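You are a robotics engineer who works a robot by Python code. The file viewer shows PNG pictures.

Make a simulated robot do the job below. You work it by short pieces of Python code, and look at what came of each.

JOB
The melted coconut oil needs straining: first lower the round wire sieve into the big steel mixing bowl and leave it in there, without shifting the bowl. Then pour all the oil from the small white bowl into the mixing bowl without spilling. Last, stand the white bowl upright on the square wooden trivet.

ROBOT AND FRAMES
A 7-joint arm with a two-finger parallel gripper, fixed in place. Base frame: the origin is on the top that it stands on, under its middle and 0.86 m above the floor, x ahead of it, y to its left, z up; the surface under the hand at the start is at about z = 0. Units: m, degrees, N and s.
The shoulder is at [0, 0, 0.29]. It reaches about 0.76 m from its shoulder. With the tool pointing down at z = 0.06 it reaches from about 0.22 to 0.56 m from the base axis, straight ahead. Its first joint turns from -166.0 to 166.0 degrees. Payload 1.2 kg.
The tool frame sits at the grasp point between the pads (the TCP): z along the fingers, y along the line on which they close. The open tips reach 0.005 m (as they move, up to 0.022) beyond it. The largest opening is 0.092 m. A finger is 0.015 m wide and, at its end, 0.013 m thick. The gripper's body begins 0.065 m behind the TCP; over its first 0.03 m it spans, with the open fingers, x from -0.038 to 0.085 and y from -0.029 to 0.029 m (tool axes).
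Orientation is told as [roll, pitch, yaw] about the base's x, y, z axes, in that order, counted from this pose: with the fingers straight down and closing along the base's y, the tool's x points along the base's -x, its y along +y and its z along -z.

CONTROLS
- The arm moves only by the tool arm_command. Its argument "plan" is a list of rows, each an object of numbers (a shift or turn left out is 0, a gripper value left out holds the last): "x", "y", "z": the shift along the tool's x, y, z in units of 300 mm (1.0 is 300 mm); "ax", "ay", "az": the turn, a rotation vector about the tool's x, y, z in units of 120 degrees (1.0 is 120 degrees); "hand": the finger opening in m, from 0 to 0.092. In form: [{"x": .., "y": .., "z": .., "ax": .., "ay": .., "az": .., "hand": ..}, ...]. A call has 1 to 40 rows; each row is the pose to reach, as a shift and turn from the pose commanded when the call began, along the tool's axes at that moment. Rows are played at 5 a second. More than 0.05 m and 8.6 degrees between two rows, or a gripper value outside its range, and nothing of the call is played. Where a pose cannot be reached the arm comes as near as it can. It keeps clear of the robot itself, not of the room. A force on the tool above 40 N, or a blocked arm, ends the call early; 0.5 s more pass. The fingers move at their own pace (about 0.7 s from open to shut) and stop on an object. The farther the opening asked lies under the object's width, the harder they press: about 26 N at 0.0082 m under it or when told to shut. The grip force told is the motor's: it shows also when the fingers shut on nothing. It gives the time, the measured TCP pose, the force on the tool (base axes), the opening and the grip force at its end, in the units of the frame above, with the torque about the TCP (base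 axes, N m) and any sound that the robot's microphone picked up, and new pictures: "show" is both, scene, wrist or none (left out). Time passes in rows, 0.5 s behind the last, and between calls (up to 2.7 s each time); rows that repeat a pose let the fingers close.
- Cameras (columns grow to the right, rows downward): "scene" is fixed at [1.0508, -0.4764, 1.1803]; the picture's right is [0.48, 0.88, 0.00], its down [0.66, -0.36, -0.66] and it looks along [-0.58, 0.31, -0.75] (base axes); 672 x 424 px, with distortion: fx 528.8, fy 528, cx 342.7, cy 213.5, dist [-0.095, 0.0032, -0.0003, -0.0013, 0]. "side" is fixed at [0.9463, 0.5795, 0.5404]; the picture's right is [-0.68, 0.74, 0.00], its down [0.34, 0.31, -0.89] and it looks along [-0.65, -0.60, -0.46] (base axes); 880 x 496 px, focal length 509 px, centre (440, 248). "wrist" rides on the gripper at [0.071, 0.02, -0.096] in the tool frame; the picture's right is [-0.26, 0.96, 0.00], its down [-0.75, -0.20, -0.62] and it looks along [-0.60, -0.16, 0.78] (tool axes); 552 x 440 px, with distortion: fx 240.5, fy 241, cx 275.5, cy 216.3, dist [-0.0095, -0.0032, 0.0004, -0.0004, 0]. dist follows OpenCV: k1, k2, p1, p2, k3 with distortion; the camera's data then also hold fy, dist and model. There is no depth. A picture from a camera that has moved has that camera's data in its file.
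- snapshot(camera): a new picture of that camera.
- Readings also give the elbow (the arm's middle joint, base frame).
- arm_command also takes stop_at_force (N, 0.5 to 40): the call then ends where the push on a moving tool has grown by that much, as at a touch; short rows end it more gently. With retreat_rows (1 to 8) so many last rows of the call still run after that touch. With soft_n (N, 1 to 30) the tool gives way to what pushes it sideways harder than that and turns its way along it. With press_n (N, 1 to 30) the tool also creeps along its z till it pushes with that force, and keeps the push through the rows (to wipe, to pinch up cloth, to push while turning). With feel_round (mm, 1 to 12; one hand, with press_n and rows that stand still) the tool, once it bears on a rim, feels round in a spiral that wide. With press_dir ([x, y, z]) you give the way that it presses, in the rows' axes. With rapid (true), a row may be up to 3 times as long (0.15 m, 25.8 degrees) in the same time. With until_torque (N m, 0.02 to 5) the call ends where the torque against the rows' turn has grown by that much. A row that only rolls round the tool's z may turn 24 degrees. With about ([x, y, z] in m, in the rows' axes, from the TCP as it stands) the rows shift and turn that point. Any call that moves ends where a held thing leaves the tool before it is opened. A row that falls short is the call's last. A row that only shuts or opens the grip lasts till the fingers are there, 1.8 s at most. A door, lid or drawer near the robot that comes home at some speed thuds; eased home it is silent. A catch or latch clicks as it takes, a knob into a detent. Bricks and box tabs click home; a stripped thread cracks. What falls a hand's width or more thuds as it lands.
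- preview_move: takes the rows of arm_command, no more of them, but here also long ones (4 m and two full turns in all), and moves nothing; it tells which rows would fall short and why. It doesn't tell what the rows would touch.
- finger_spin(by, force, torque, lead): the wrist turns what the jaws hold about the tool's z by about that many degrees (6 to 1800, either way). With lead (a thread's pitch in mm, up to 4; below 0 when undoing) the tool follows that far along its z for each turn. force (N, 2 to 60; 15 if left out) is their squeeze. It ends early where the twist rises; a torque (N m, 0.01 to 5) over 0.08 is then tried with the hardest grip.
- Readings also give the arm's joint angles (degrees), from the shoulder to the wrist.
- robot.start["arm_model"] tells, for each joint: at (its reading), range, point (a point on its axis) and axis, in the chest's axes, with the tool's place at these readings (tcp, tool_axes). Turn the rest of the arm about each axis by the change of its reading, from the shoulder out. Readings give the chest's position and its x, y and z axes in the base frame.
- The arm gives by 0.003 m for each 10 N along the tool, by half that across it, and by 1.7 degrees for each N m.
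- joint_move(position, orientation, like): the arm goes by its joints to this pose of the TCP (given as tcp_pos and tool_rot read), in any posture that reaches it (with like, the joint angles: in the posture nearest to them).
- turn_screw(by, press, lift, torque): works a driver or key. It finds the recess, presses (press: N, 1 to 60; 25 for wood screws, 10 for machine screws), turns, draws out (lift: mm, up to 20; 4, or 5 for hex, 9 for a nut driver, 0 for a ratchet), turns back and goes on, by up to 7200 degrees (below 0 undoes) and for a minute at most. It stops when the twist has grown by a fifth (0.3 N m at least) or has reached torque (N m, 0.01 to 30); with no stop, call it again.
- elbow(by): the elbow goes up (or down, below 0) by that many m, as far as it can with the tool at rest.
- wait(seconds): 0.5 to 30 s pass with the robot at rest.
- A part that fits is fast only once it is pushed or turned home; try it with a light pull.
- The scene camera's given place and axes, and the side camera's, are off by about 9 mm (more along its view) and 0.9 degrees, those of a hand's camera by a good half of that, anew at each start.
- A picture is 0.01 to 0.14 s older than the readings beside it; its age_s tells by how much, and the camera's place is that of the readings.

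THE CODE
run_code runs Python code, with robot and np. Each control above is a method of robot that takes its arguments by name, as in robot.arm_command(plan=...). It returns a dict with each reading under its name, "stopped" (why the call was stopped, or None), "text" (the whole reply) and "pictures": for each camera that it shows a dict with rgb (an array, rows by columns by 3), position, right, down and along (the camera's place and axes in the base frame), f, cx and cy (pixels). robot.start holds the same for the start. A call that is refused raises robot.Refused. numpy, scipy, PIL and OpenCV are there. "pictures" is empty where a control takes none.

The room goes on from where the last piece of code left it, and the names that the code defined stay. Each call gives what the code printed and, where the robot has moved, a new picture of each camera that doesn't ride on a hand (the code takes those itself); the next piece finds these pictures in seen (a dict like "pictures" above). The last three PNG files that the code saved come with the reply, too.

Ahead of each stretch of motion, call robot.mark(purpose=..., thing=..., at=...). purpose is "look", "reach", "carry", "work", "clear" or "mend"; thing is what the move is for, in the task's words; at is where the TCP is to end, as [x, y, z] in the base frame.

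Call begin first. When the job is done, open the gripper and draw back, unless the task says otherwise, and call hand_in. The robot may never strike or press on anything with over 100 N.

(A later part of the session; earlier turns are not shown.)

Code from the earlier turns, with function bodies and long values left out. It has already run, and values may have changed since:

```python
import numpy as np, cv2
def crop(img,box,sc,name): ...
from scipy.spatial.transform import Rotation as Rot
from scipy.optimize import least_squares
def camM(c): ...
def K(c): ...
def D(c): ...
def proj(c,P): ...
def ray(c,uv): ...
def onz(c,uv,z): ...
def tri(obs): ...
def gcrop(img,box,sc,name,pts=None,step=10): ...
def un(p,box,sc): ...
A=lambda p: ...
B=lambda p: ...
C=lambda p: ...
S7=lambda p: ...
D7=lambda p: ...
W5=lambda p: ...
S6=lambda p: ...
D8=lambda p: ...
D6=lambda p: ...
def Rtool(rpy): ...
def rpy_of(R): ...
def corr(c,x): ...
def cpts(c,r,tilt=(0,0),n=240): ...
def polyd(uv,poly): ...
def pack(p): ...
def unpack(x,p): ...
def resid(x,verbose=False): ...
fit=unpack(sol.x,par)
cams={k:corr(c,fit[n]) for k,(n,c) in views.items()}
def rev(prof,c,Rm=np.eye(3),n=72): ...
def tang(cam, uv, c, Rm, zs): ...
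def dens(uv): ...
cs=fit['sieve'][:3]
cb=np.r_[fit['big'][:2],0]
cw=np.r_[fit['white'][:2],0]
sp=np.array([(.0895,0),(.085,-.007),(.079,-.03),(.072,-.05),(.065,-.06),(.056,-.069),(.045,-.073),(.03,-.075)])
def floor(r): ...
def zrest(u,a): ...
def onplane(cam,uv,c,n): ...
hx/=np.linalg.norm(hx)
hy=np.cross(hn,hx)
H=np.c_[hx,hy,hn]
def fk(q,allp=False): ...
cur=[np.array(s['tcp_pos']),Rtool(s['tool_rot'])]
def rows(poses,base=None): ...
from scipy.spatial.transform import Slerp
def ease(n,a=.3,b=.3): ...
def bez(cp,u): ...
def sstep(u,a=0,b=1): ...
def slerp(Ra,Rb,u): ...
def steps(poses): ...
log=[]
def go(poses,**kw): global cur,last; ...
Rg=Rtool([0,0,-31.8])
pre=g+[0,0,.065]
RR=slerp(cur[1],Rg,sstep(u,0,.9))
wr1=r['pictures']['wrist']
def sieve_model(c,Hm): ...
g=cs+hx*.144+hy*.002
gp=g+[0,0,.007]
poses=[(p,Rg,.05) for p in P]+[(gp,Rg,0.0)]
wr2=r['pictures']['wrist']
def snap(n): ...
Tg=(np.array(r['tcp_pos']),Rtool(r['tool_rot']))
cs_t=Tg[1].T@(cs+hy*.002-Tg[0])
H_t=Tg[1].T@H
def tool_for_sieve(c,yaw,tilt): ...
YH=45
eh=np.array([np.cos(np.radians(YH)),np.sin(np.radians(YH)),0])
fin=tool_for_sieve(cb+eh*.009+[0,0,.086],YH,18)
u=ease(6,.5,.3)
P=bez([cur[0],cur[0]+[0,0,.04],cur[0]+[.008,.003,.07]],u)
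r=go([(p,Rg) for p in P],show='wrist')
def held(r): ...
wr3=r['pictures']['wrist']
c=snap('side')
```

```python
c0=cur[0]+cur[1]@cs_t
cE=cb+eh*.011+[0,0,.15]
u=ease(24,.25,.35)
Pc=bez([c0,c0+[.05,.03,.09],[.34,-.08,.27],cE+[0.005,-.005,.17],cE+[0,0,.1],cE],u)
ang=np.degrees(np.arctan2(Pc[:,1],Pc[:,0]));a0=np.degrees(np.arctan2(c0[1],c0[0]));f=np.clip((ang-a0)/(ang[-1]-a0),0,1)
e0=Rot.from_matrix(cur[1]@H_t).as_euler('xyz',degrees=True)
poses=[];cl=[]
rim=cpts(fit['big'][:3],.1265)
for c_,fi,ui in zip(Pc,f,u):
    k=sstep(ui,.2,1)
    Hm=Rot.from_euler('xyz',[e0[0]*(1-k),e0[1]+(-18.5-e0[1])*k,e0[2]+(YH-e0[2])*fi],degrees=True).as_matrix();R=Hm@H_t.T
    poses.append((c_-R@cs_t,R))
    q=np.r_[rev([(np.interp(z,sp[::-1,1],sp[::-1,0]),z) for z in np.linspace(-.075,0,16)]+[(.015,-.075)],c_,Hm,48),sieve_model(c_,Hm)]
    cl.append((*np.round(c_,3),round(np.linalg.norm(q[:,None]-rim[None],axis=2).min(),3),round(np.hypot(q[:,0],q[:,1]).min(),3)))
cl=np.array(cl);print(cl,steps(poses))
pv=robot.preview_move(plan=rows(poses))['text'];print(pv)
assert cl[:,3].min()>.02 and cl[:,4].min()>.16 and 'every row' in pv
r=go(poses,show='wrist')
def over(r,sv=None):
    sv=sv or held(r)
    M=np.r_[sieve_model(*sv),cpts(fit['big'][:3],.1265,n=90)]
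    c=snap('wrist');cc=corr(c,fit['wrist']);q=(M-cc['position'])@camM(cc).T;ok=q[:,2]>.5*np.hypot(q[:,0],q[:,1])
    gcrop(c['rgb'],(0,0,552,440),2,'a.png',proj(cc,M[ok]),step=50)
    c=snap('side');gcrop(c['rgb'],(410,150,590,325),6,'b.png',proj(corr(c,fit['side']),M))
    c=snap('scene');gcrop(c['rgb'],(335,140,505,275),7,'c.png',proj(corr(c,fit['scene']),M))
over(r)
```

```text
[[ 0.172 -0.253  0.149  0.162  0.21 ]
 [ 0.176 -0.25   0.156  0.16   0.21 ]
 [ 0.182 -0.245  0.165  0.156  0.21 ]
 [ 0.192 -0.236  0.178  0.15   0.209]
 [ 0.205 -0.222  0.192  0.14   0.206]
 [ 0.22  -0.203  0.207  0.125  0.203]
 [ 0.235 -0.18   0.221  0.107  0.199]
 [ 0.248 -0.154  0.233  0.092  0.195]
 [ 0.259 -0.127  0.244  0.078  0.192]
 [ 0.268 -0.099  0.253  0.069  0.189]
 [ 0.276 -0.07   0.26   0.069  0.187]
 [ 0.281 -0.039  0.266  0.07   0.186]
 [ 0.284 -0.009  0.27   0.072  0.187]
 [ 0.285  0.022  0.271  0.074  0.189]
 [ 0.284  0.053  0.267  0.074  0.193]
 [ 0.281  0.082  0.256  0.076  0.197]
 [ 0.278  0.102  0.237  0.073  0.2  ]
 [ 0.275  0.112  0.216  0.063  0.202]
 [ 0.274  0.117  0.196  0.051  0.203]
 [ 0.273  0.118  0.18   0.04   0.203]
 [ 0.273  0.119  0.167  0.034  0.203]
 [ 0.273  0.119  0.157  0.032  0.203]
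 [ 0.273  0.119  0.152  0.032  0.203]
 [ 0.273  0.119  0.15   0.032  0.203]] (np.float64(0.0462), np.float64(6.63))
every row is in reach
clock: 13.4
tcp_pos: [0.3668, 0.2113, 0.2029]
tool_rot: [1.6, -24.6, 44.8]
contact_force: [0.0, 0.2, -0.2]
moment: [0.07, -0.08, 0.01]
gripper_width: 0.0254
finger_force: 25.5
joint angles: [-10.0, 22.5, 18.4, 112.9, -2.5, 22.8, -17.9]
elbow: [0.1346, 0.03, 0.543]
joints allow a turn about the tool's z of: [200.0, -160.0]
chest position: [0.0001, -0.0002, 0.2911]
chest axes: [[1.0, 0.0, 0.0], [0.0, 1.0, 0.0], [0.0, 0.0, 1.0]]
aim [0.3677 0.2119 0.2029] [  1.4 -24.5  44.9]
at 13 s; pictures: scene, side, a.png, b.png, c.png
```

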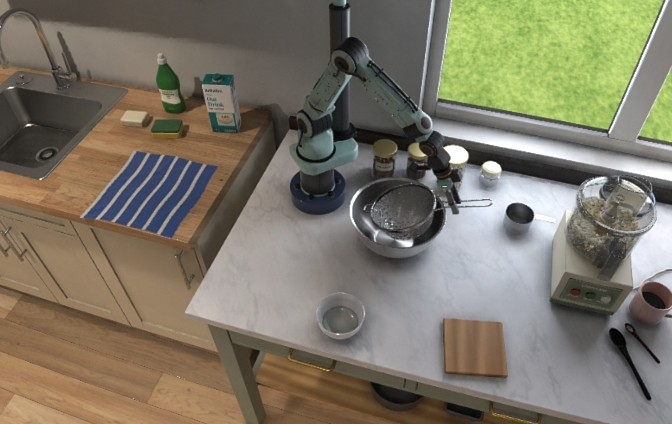

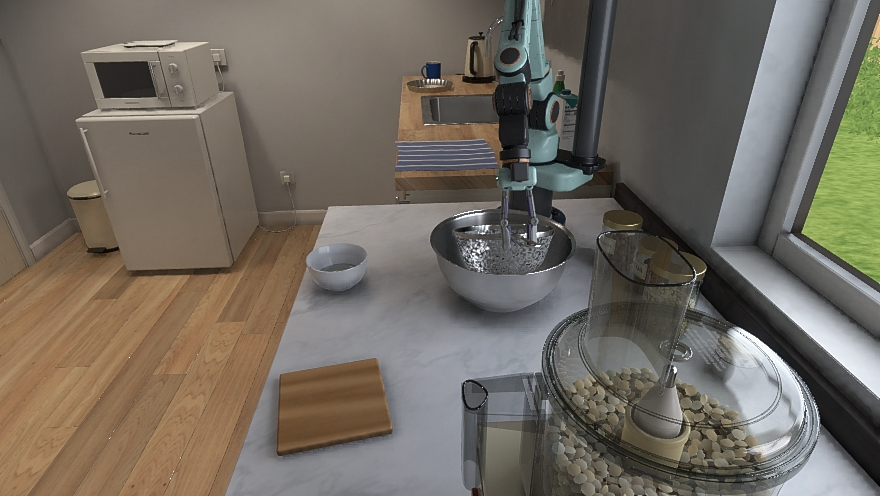

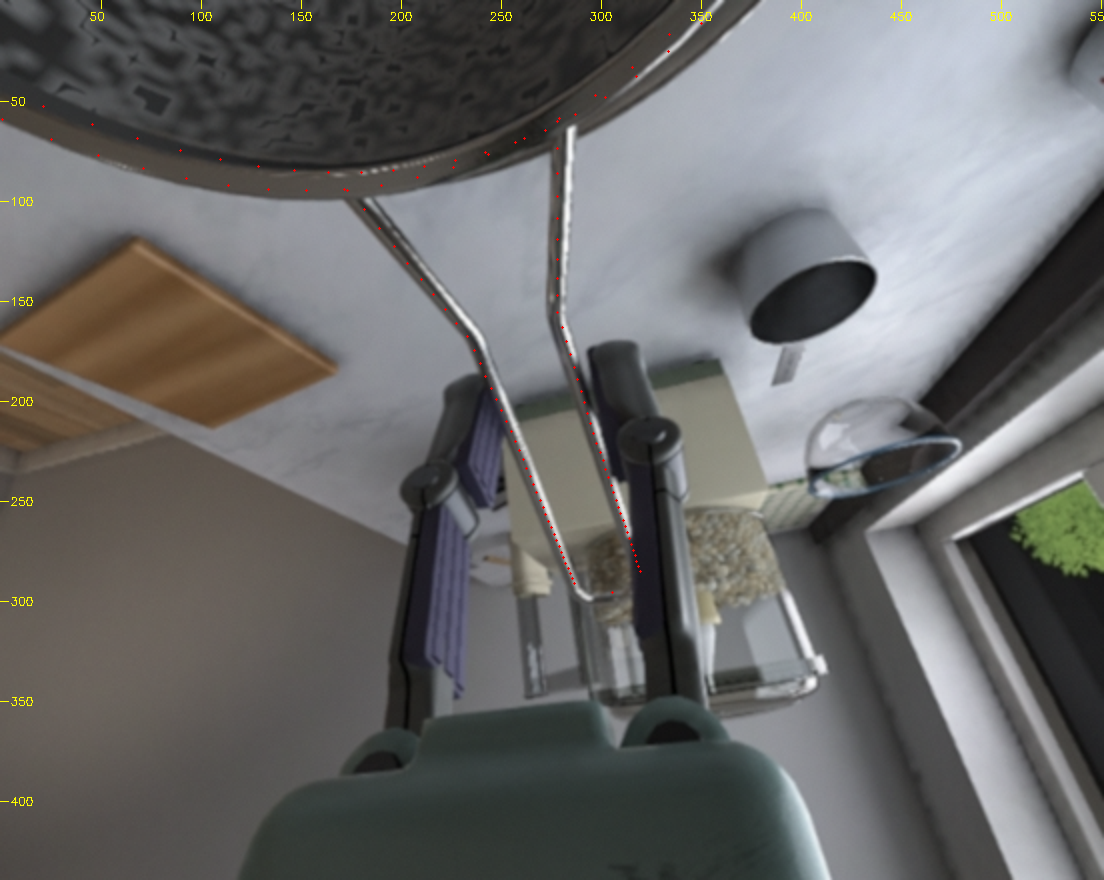

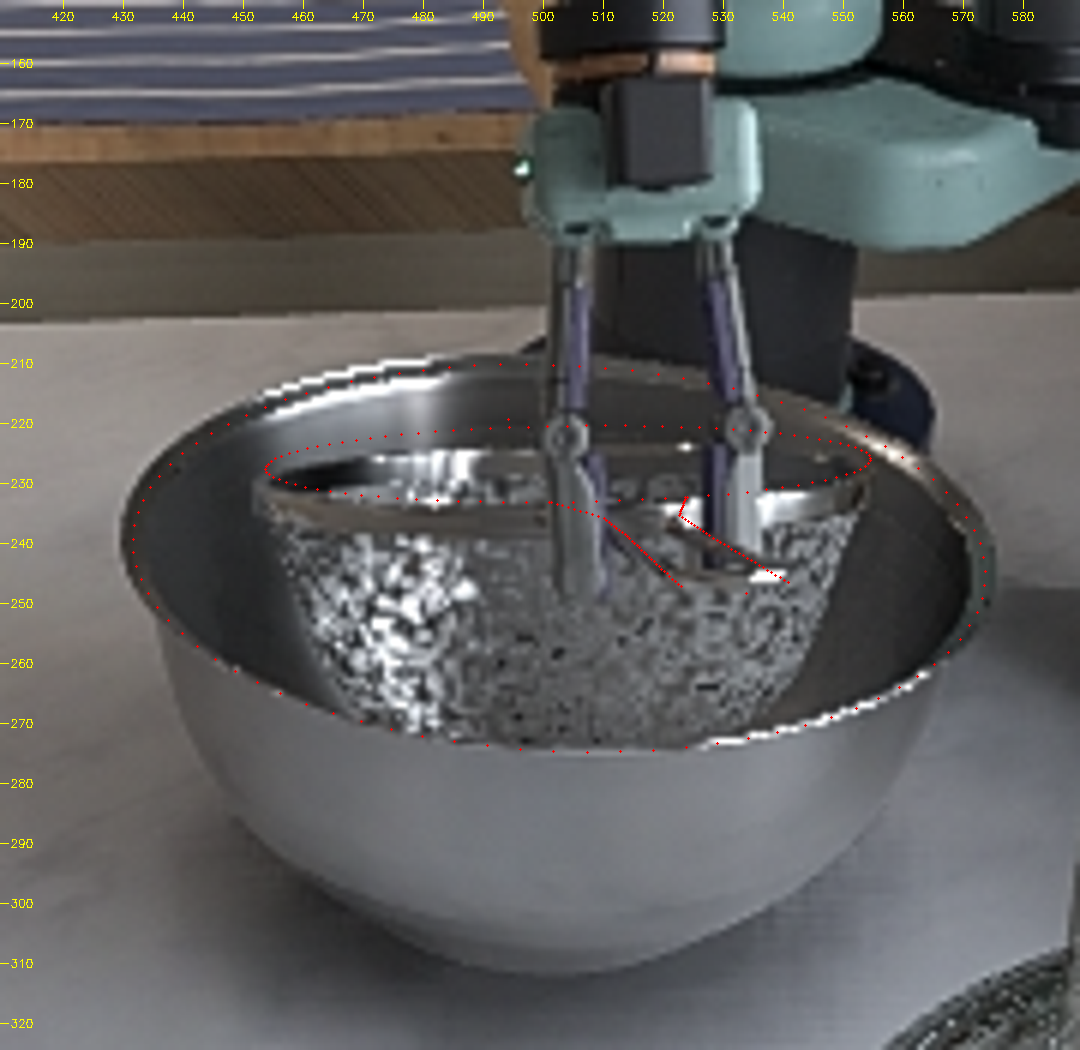

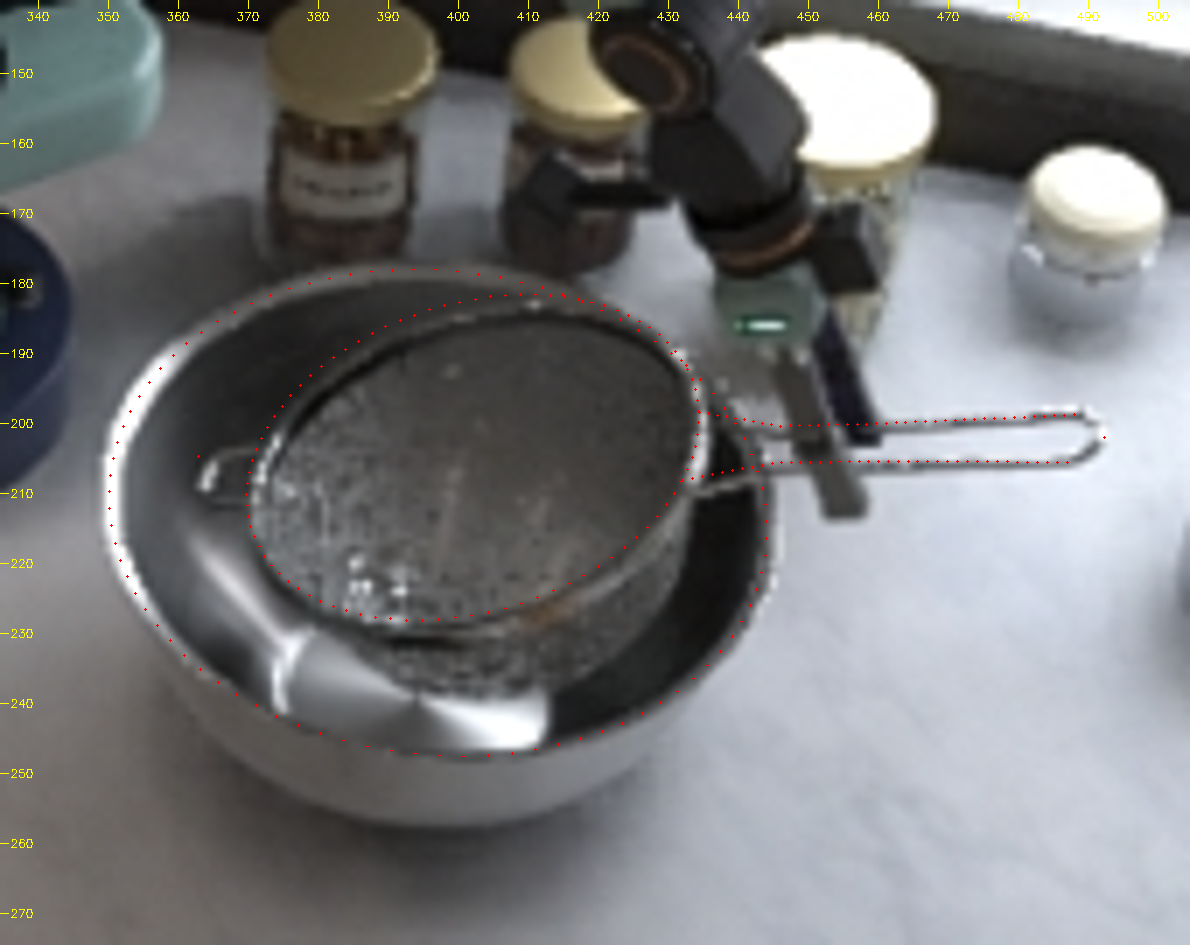

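```python
Sx=lambda p:un(p,(335,140),7); Dx=lambda p:un(p,(410,150),6)
csc,csd=cams['sc0'],cams['sd0'];cwr=corr(r['pictures']['wrist'],fit['wrist'])
ob_ring=[(csc,Sx([(258,490),(275,438),(330,380),(400,335),(470,313),(535,304),(600,313),(660,343),(695,385),(704,430),(690,482),(650,540),(590,590),(500,627),(420,635),(340,615),(280,565)])),
(csd,Dx([(256,485),(300,465),(400,452),(500,447),(686,447),(800,455),(868,475),(800,497),(600,508),(440,507),(320,500)]))]
ob_pt=[(csc,[.2367,0,0],Sx((1101,434))),(csc,[-.111,0,0],Sx((207,478))),(csd,[.2367,0,0],Dx((738,583))),(cwr,[.2367,0,0],C((602,600)))]
def fit_sieve(ob_ring,ob_pt,c_i,e_i):
    def f(x):
        Hm=Rot.from_euler('xyz',x[3:]).as_matrix();ring=cpts([0,0,0],.0877)@Hm.T+x[:3]
        return np.concatenate([polyd(uv,proj(c,ring)) for c,uv in ob_ring]+[(proj(c,Hm@p+x[:3])[0]-uv)*(.25 if c['f']<300 else 1) for c,p,uv in ob_pt])
    so=least_squares(f,np.r_[c_i,np.radians(e_i)],x_scale=.01);print(np.round(so.x[:3],4),np.round(np.degrees(so.x[3:]),1),np.round(so.fun,1))
    return so.x[:3],Rot.from_euler('xyz',so.x[3:]).as_matrix()
c1,H1=fit_sieve(ob_ring,ob_pt,cE,[0,-19,45])
print(held(r)[0],(c1-cb)@eh,np.cross(eh,c1-cb)[2])
Rm=Rtool(r['tool_rot']);print(Rm.T@(c1+H1[:,0]*.144-r['tcp_pos']),cs_t+H_t[:,0]*.144)
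print(onz(cwr,C([(135,238),(338,367),(212,428)]),.009))
```

```text
[0.2759 0.1188 0.1468] [ -0.  -20.1  45. ] [ 0.2 -0.4 -0.1 -0.4 -0.2 -0.3 -0.   0.3  0.2  0.   0.  -0.2 -0.8 -0.8
 -0.4  0.6  1.4 -0.4 -0.2 -0.3 -0.2 -0.   0.  -0.7 -0.6  0.1  0.3  0.1
  1.1  0.5  0.  -0.7 -0.1  0.2  0.7  0.3]
[0.27193846 0.11827026 0.14984007] 0.013249118413158633 -0.002142238881512118
[-0.0023273  -0.00146028  0.00828968] [-0.00031022  0.00100949  0.00810247]
[[0.54140606 0.08352388 0.009     ]
 [0.62107461 0.20244235 0.009     ]
 [0.74861839 0.12094302 0.009     ]]
at 13 s; pictures: none, as the robot has not moved
```

```python
cs_t=cur[1].T@(c1-cur[0]);H_t=cur[1].T@H1
fin=tool_for_sieve(cb+eh*.010+[0,0,.0865],YH,18.0)
u=ease(14,.1,.4);P=bez([cur[0],fin[0]],u);RR=slerp(cur[1],fin[1],sstep(u,0,.8))
r=go(list(zip(P,RR)),stop_at_force=2.0,show='wrist')
over(r,(cur[0]+cur[1]@cs_t,cur[1]@H_t))
```

```text
clock: 17.0
tcp_pos: [0.3664, 0.2116, 0.142]
tool_rot: [1.1, -22.3, 44.9]
contact_force: [0.6, 0.1, -0.8]
moment: [0.09, -0.11, 0.01]
gripper_width: 0.0254
finger_force: 25.7
joint angles: [-12.4, 31.1, 17.2, 114.7, 0.5, 14.4, -19.7]
elbow: [0.1709, 0.0459, 0.5233]
joints allow a turn about the tool's z of: [200.0, -160.0]
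chest position: [0.0001, -0.0002, 0.2911]
chest axes: [[1.0, 0.0, 0.0], [0.0, 1.0, 0.0], [0.0, 0.0, 1.0]]
stopped in row 13: the force on the tool changed by as much as was asked; the commanded pose now lies on the row's line, as far along as the tool got
aim [0.3652 0.2125 0.1378] [  1.4 -22.4  44.9]
at 17 s; pictures: scene, side, a.png, b.png, c.png
```

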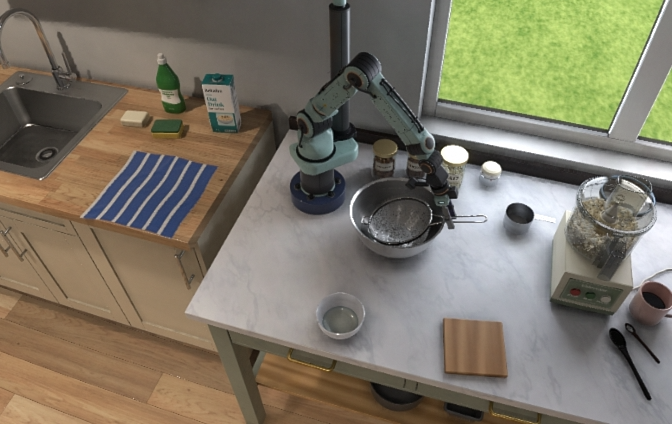

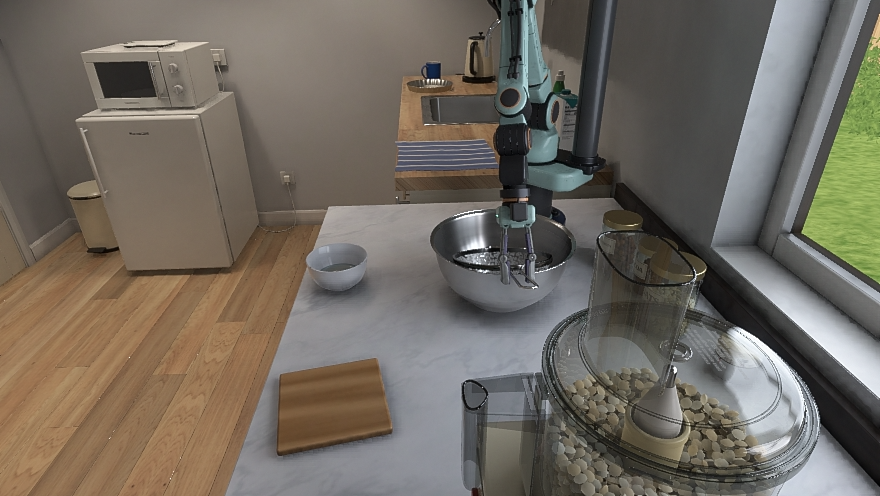

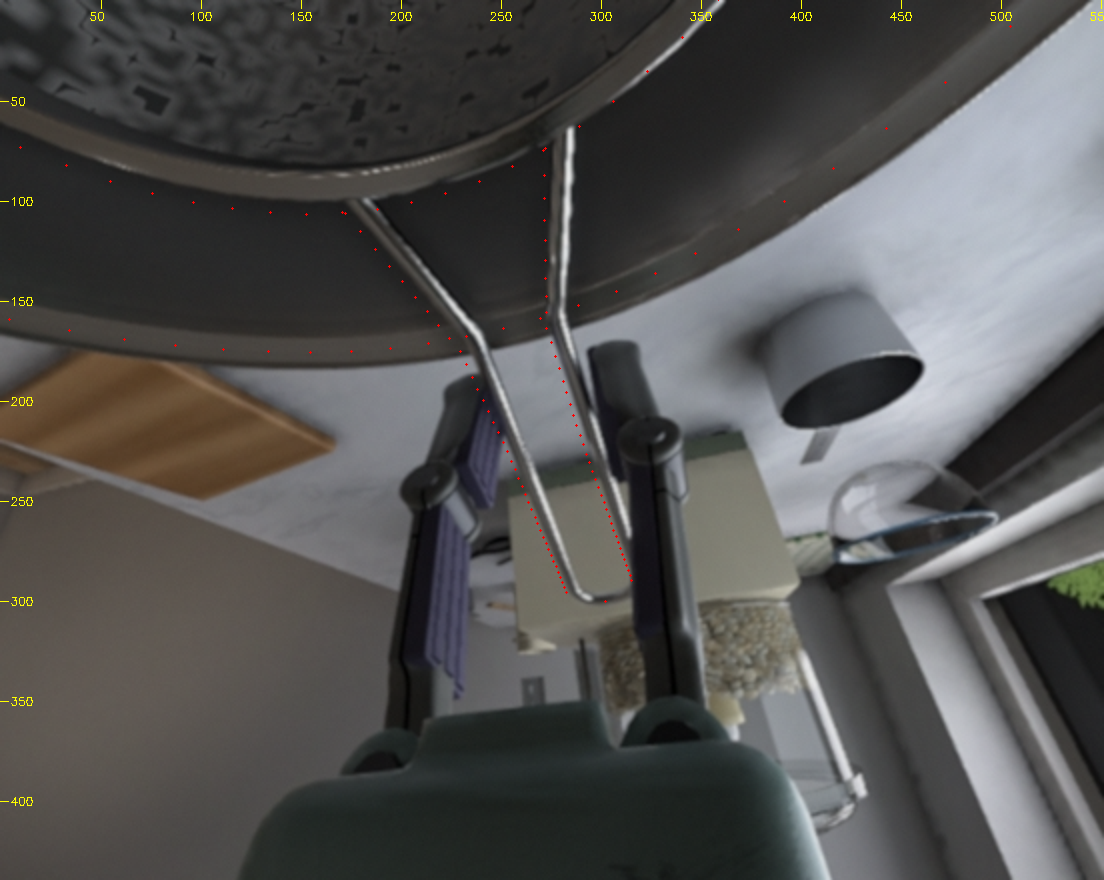

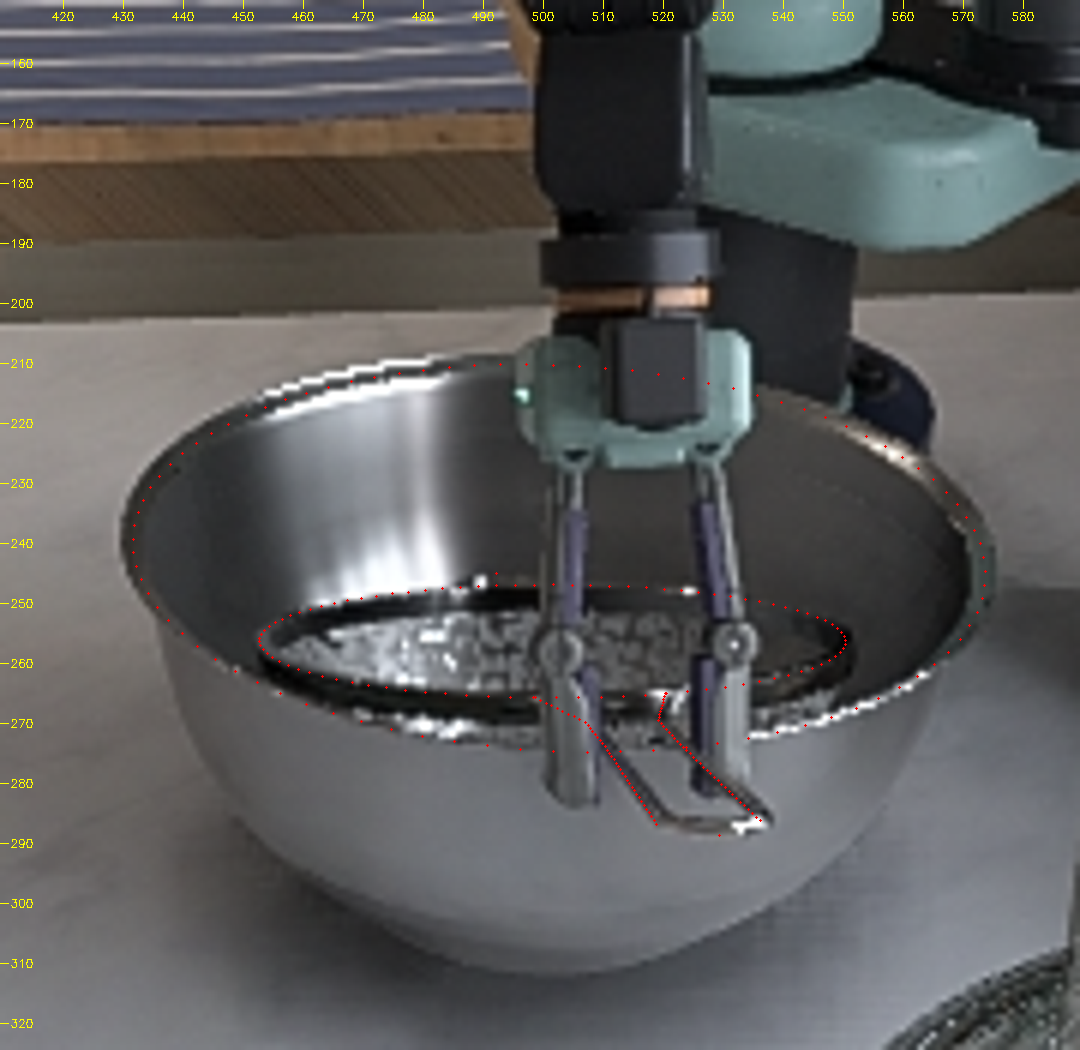

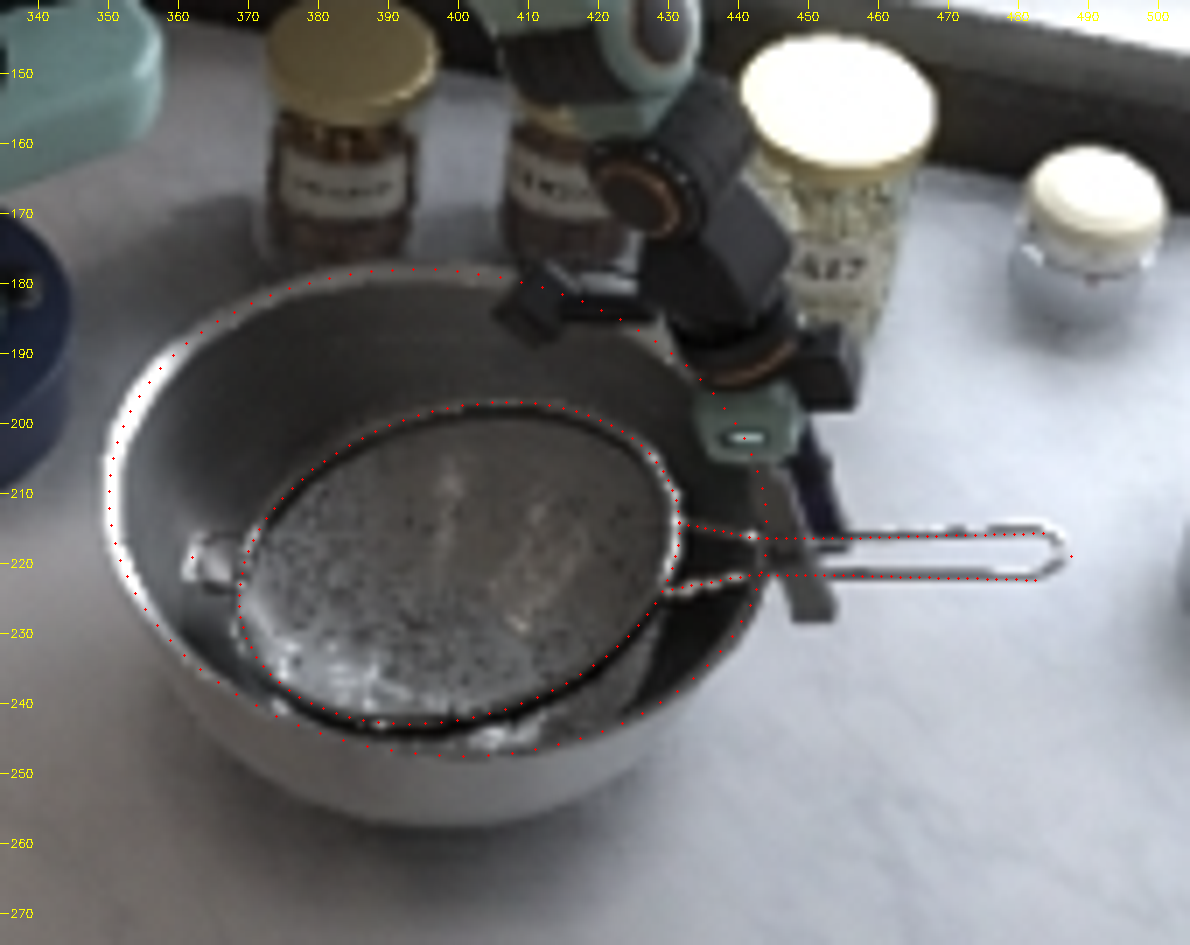

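```python
piv=cb+eh*.127+[0,0,.125];axl=np.cross(eh,[0,0,1])
poses=[]
for k in (.35,.75,1):
    Q=Rot.from_rotvec(axl*np.radians(2.0*k)).as_matrix();poses.append((piv+Q@(cur[0]-piv)-[0,0,.001*k],Q@cur[1]))
print(rpy_of(poses[-1][1]),poses[-1][0]+poses[-1][1]@cs_t)
r=go(poses,show='wrist')
over(r,(cur[0]+cur[1]@cs_t,cur[1]@H_t))
```

```text
[  1.1038292  -24.29999691  44.89848515] [0.27414159 0.11788433 0.08599466]
clock: 18.1
tcp_pos: [0.3641, 0.2116, 0.1417]
tool_rot: [1.1, -23.8, 45.2]
contact_force: [1.1, -0.9, -0.4]
moment: [-0.14, 0.08, 0.03]
gripper_width: 0.0254
finger_force: 26.2
joint angles: [-12.0, 30.7, 17.3, 116.1, -0.3, 12.1, -20.0]
elbow: [0.1694, 0.0434, 0.5277]
joints allow a turn about the tool's z of: [200.0, -150.0]
chest position: [0.0001, -0.0002, 0.2911]
chest axes: [[1.0, 0.0, 0.0], [0.0, 1.0, 0.0], [0.0, 0.0, 1.0]]
aim [0.366  0.2112 0.1415] [  1.1 -24.3  44.9]
at 18 s; pictures: scene, side, a.png, b.png, c.png
```

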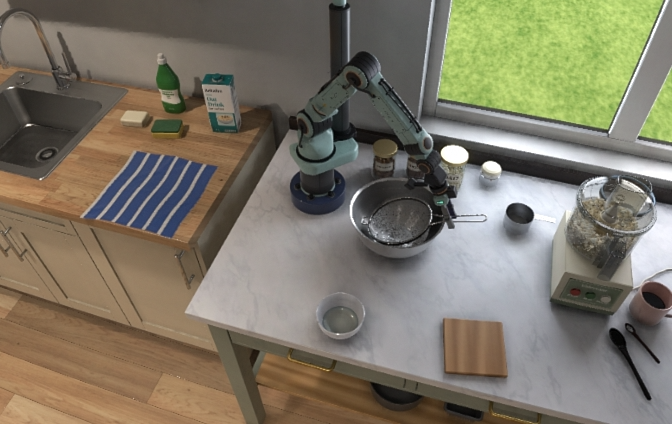

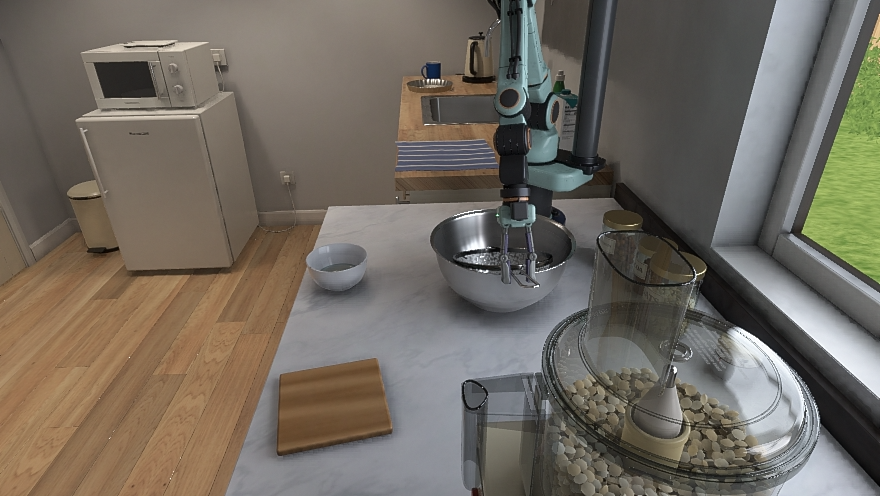

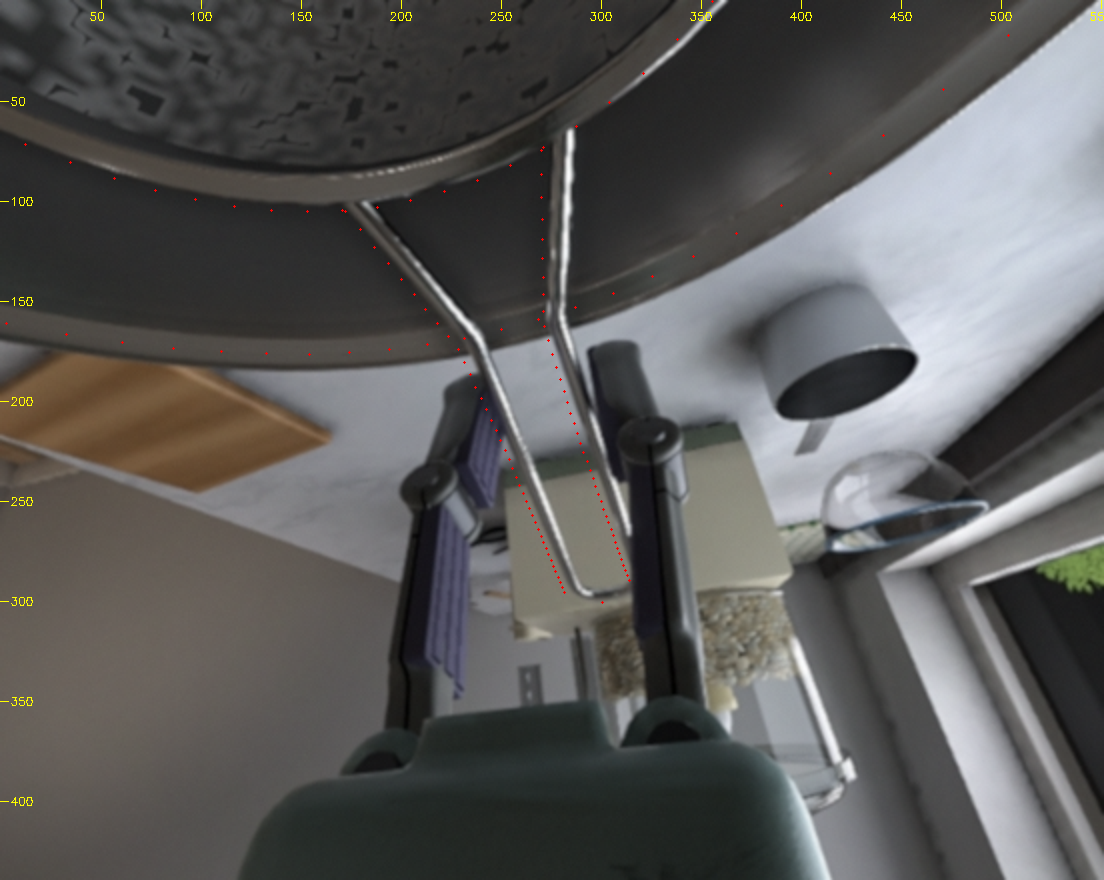

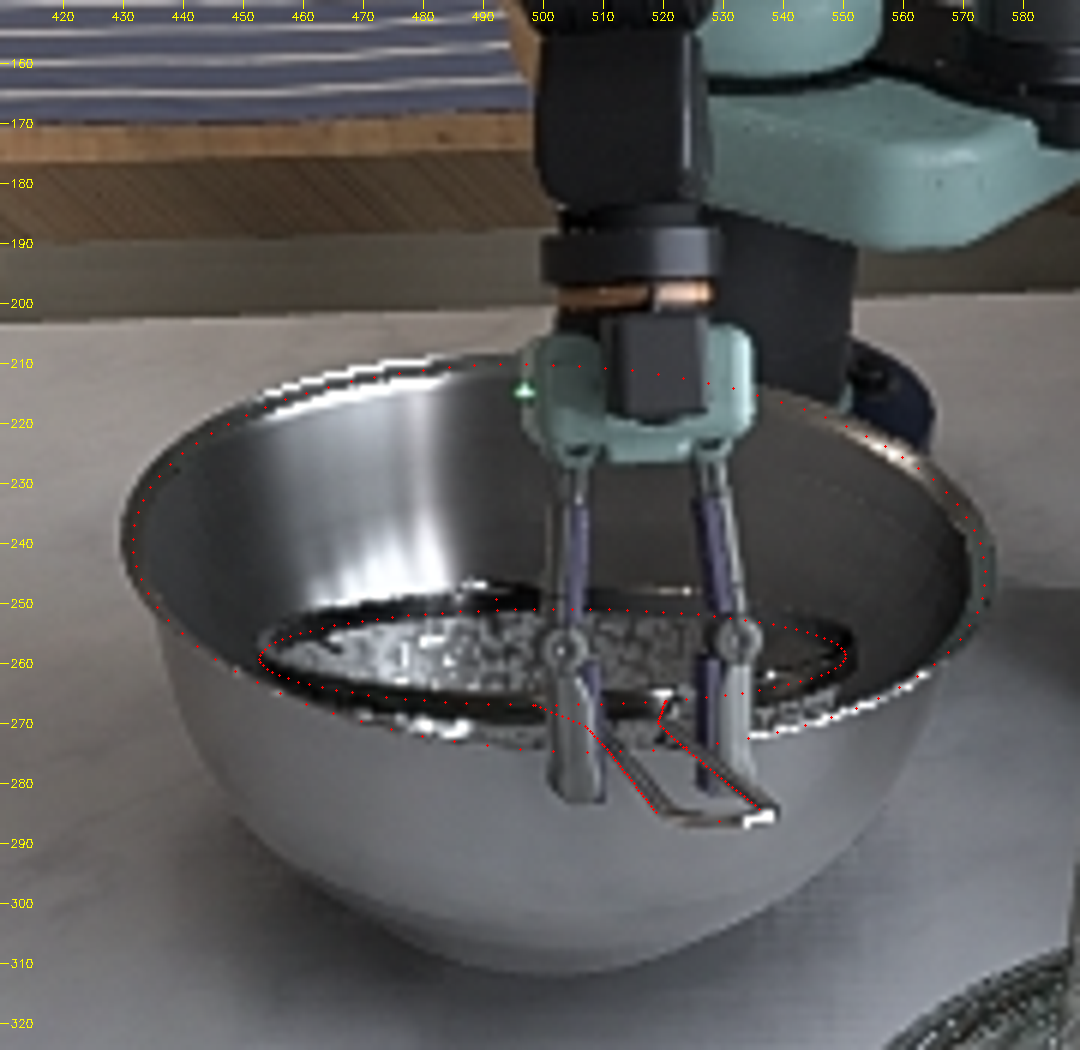

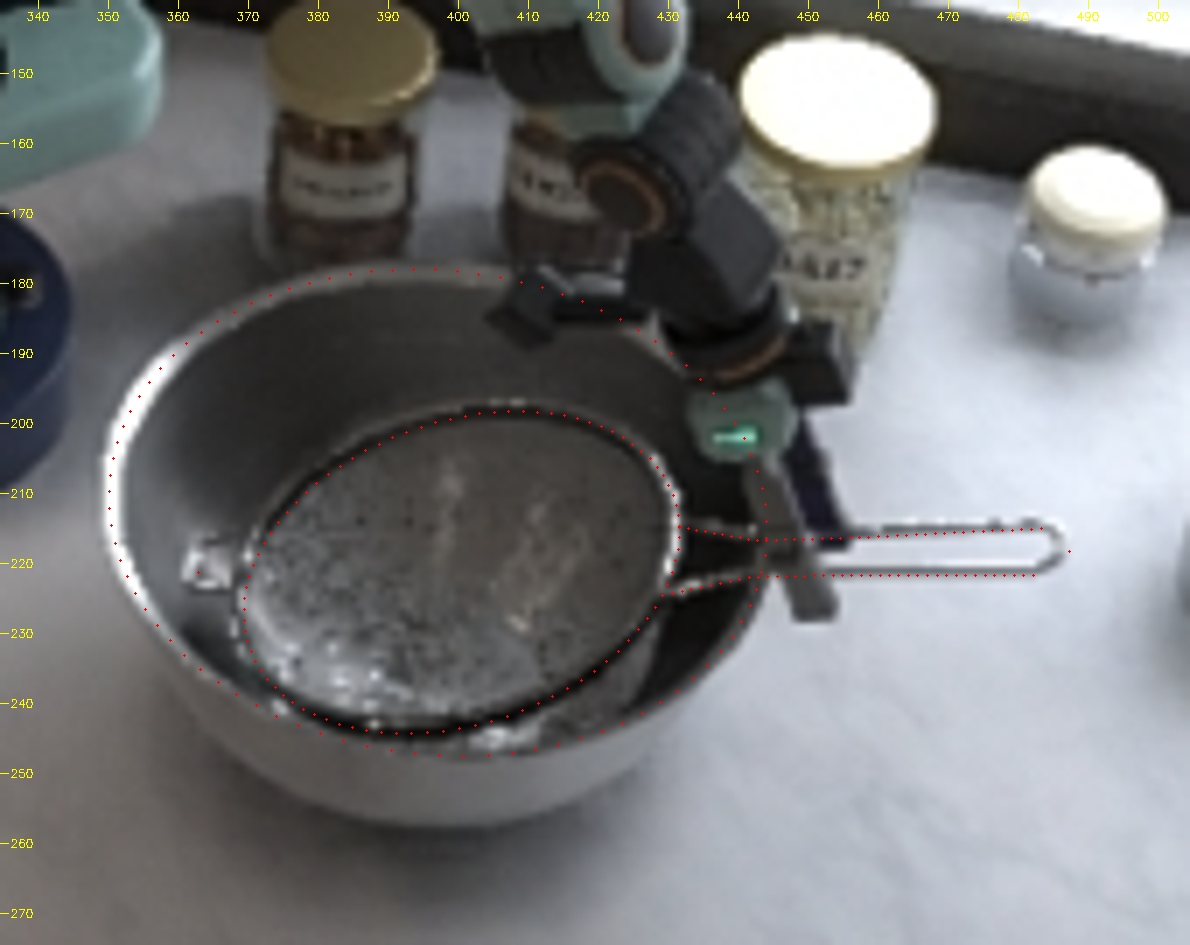

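```python
LEAN=10
def e_(a): return np.array([np.cos(np.radians(a)),np.sin(np.radians(a)),0])
def Rb(phi,th): return Rot.from_euler('xyz',[th,0,phi-90],degrees=True).as_matrix()   # bowl frame: +y to the grasp, lip at -y
G_p=np.array([0,.0572,.0595]);G_R=Rtool([-LEAN,0,0])
print(G_R)
LIP=np.array([0,-.0575,.060])
def tool_b(o,phi,th=0): B_=Rb(phi,th);return (np.array(o)+B_@G_p,B_@G_R)
def tool_l(lip,phi,th): return tool_b(np.array(lip)-Rb(phi,th)@LIP,phi,th)
ct=np.r_[np.mean([fit['t%d'%i] for i in range(4)],0),.009];print(ct)
up=(cur[0]+[0,0,.08],cur[1])
for pg in (140,):
  for ph in (70,85,100,115,130):
    L=cb+[0,0,.14]
    seq=[up,tool_b(cw+[0,0,.1],pg),tool_b(cw,pg),tool_b(cw+[0,0,.15],pg),tool_l(L+[0,0,.06],ph,0),tool_l(L,ph,50),tool_l(L,ph,80),tool_l(L,ph,100),tool_l(L,ph,115),tool_l(L,ph,125),tool_l(L+[0,0,.03],ph,60),tool_l(L+[.1,0,.1],ph+20,0),tool_b(ct+[-.005,0,.06],186),tool_b(ct,186)]
    print(pg,ph,robot.preview_move(plan=rows(seq))['text'])
```

```text
[[-1.          0.          0.        ]
 [ 0.          0.98480775 -0.17364818]
 [ 0.         -0.17364818 -0.98480775]]
[0.65128519 0.10024274 0.009     ]
140 70 would fall short: row 7, 8, 9, 10, 11, 14 (row 7: joint 4 at its end (1 is at the shoulder); short by 0.01 m and 5.0 degrees; no clear posture reaches the last pose from here; it does with the tool turned by [2.0, -15.0, 0.0] degrees about the base axes)
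140 85 would fall short: row 14 (row 14: the arm is stretched; short by 0.03 m and 0.0 degrees; no clear posture reaches the last pose from here; it does with the tool turned by [2.0, -15.0, 0.0] degrees about the base axes)
140 100 would fall short: row 14 (row 14: the arm is stretched; short by 0.031 m and 0.0 degrees; no clear posture reaches the last pose from here; it does with the tool turned by [2.0, -15.0, 0.0] degrees about the base axes)
140 115 would fall short: row 14 (row 14: the arm is stretched; short by 0.03 m and 0.0 degrees; no clear posture reaches the last pose from here; it does with the tool turned by [2.0, -15.0, 0.0] degrees about the base axes)
140 130 would fall short: row 14 (row 14: the arm is stretched; short by 0.031 m and 0.0 degrees; no clear posture reaches the last pose from here; it does with the tool turned by [2.0, -15.0, 0.0] degrees about the base axes)
at 18 s; pictures: scene, side
```

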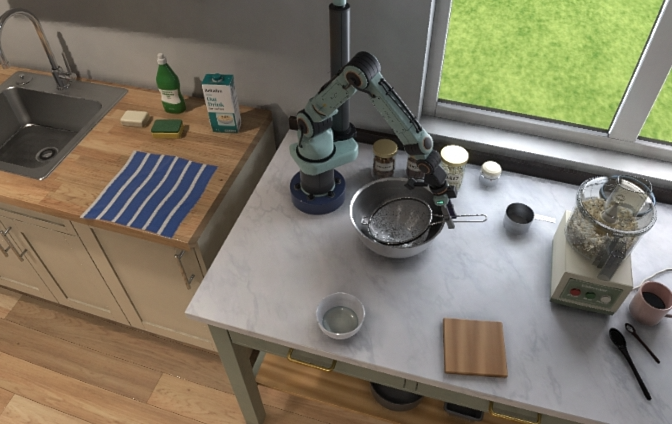

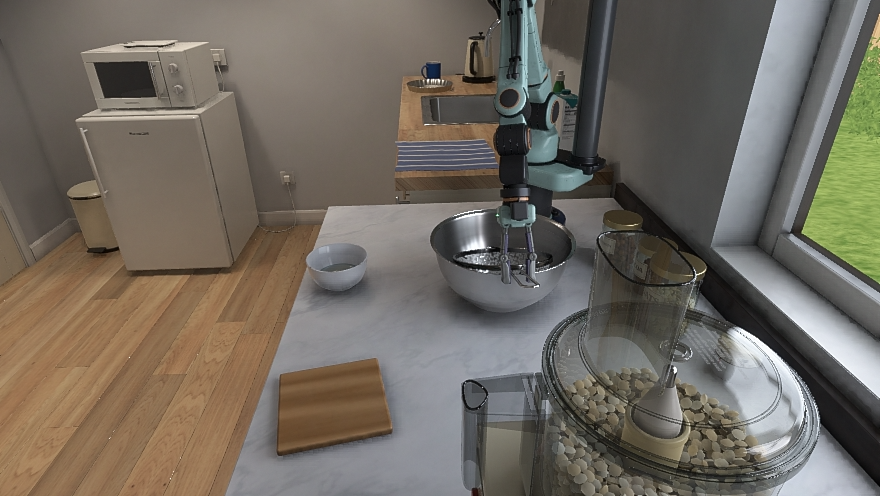

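```python
LEAN=11;G_R=Rtool([-LEAN,0,0]);PG=140
gb=tool_b(cw,PG);preb=gb[0]-gb[1][:,2]*.06
robot.mark(purpose='clear',thing='round wire sieve',at=list(map(float,cur[0]+[0,0,.055])))
p0,Ra=cur
poses=[(p0,Ra,.046)]+[(p0+np.array([0,0,.055])*k,Ra,.046) for k in ease(4,.6,.2)]
r=go(poses)
assert not r['stopped']
robot.mark(purpose='reach',thing='small white bowl',at=list(map(float,gb[0])))
u=ease(13,.2,.35);P=bez([cur[0],cur[0]+[0.005,-.05,.04],preb-gb[1][:,2]*.13,preb],u);RR=slerp(cur[1],gb[1],sstep(u,0,.95))
poses=list(zip(P,RR));print(steps(poses),np.round(P,3))
r=go(poses,show='wrist')
over(r,(cb+eh*.011+[0,0,.089],Rot.from_euler('xyz',[0,-18,45],degrees=True).as_matrix()))
wr5=r['pictures']['wrist'];cwr=corr(wr5,fit['wrist'])
gcrop(wr5['rgb'],(0,0,552,440),2,'a.png',proj(cwr,np.r_[cpts(fit['white'][:3],.0578,n=60),cpts(cw+[0,0,.0202],.0434,n=40)]),step=50)
```

```text
clock: 20.1
tcp_pos: [0.3655, 0.2122, 0.1964]
tool_rot: [1.4, -24.3, 45.0]
contact_force: [0.5, 0.2, -0.3]
moment: [-0.02, 0.01, 0.0]
gripper_width: 0.0455
finger_force: 0.1
joint angles: [-10.6, 22.9, 18.2, 113.9, -2.2, 21.5, -18.1]
elbow: [0.1349, 0.0352, 0.5458]
joints allow a turn about the tool's z of: [190.0, -160.0]
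chest position: [0.0001, -0.0002, 0.2911]
chest axes: [[1.0, 0.0, 0.0], [0.0, 1.0, 0.0], [0.0, 0.0, 1.0]]
aim [0.366  0.2112 0.1965] [  1.1 -24.3  44.9]
(np.float64(0.0398), np.float64(4.5)) [[ 0.366  0.205  0.201]
 [ 0.367  0.184  0.21 ]
 [ 0.368  0.148  0.218]
 [ 0.369  0.108  0.222]
 [ 0.37   0.068  0.223]
 [ 0.371  0.029  0.219]
 [ 0.372 -0.01   0.211]
 [ 0.374 -0.047  0.198]
 [ 0.377 -0.08   0.178]
 [ 0.38  -0.1    0.155]
 [ 0.383 -0.109  0.135]
 [ 0.385 -0.112  0.123]
 [ 0.386 -0.113  0.118]]
clock: 23.1
tcp_pos: [0.3847, -0.1133, 0.1167]
tool_rot: [-10.7, -0.2, 50.1]
contact_force: [0.2, 0.1, 0.2]
moment: [0.03, -0.03, 0.0]
gripper_width: 0.0455
finger_force: 0.0
joint angles: [9.4, 34.1, -5.4, 110.8, 1.7, 25.4, -64.5]
elbow: [0.1884, -0.0299, 0.5119]
joints allow a turn about the tool's z of: [250.0, -110.0]
chest position: [0.0001, -0.0002, 0.2911]
chest axes: [[1.0, 0.0, 0.0], [0.0, 1.0, 0.0], [0.0, 0.0, 1.0]]
aim [ 0.3858 -0.1126  0.1184] [-11.   0.  50.]
at 23 s; pictures: scene, side, b.png, c.png, a.png
```

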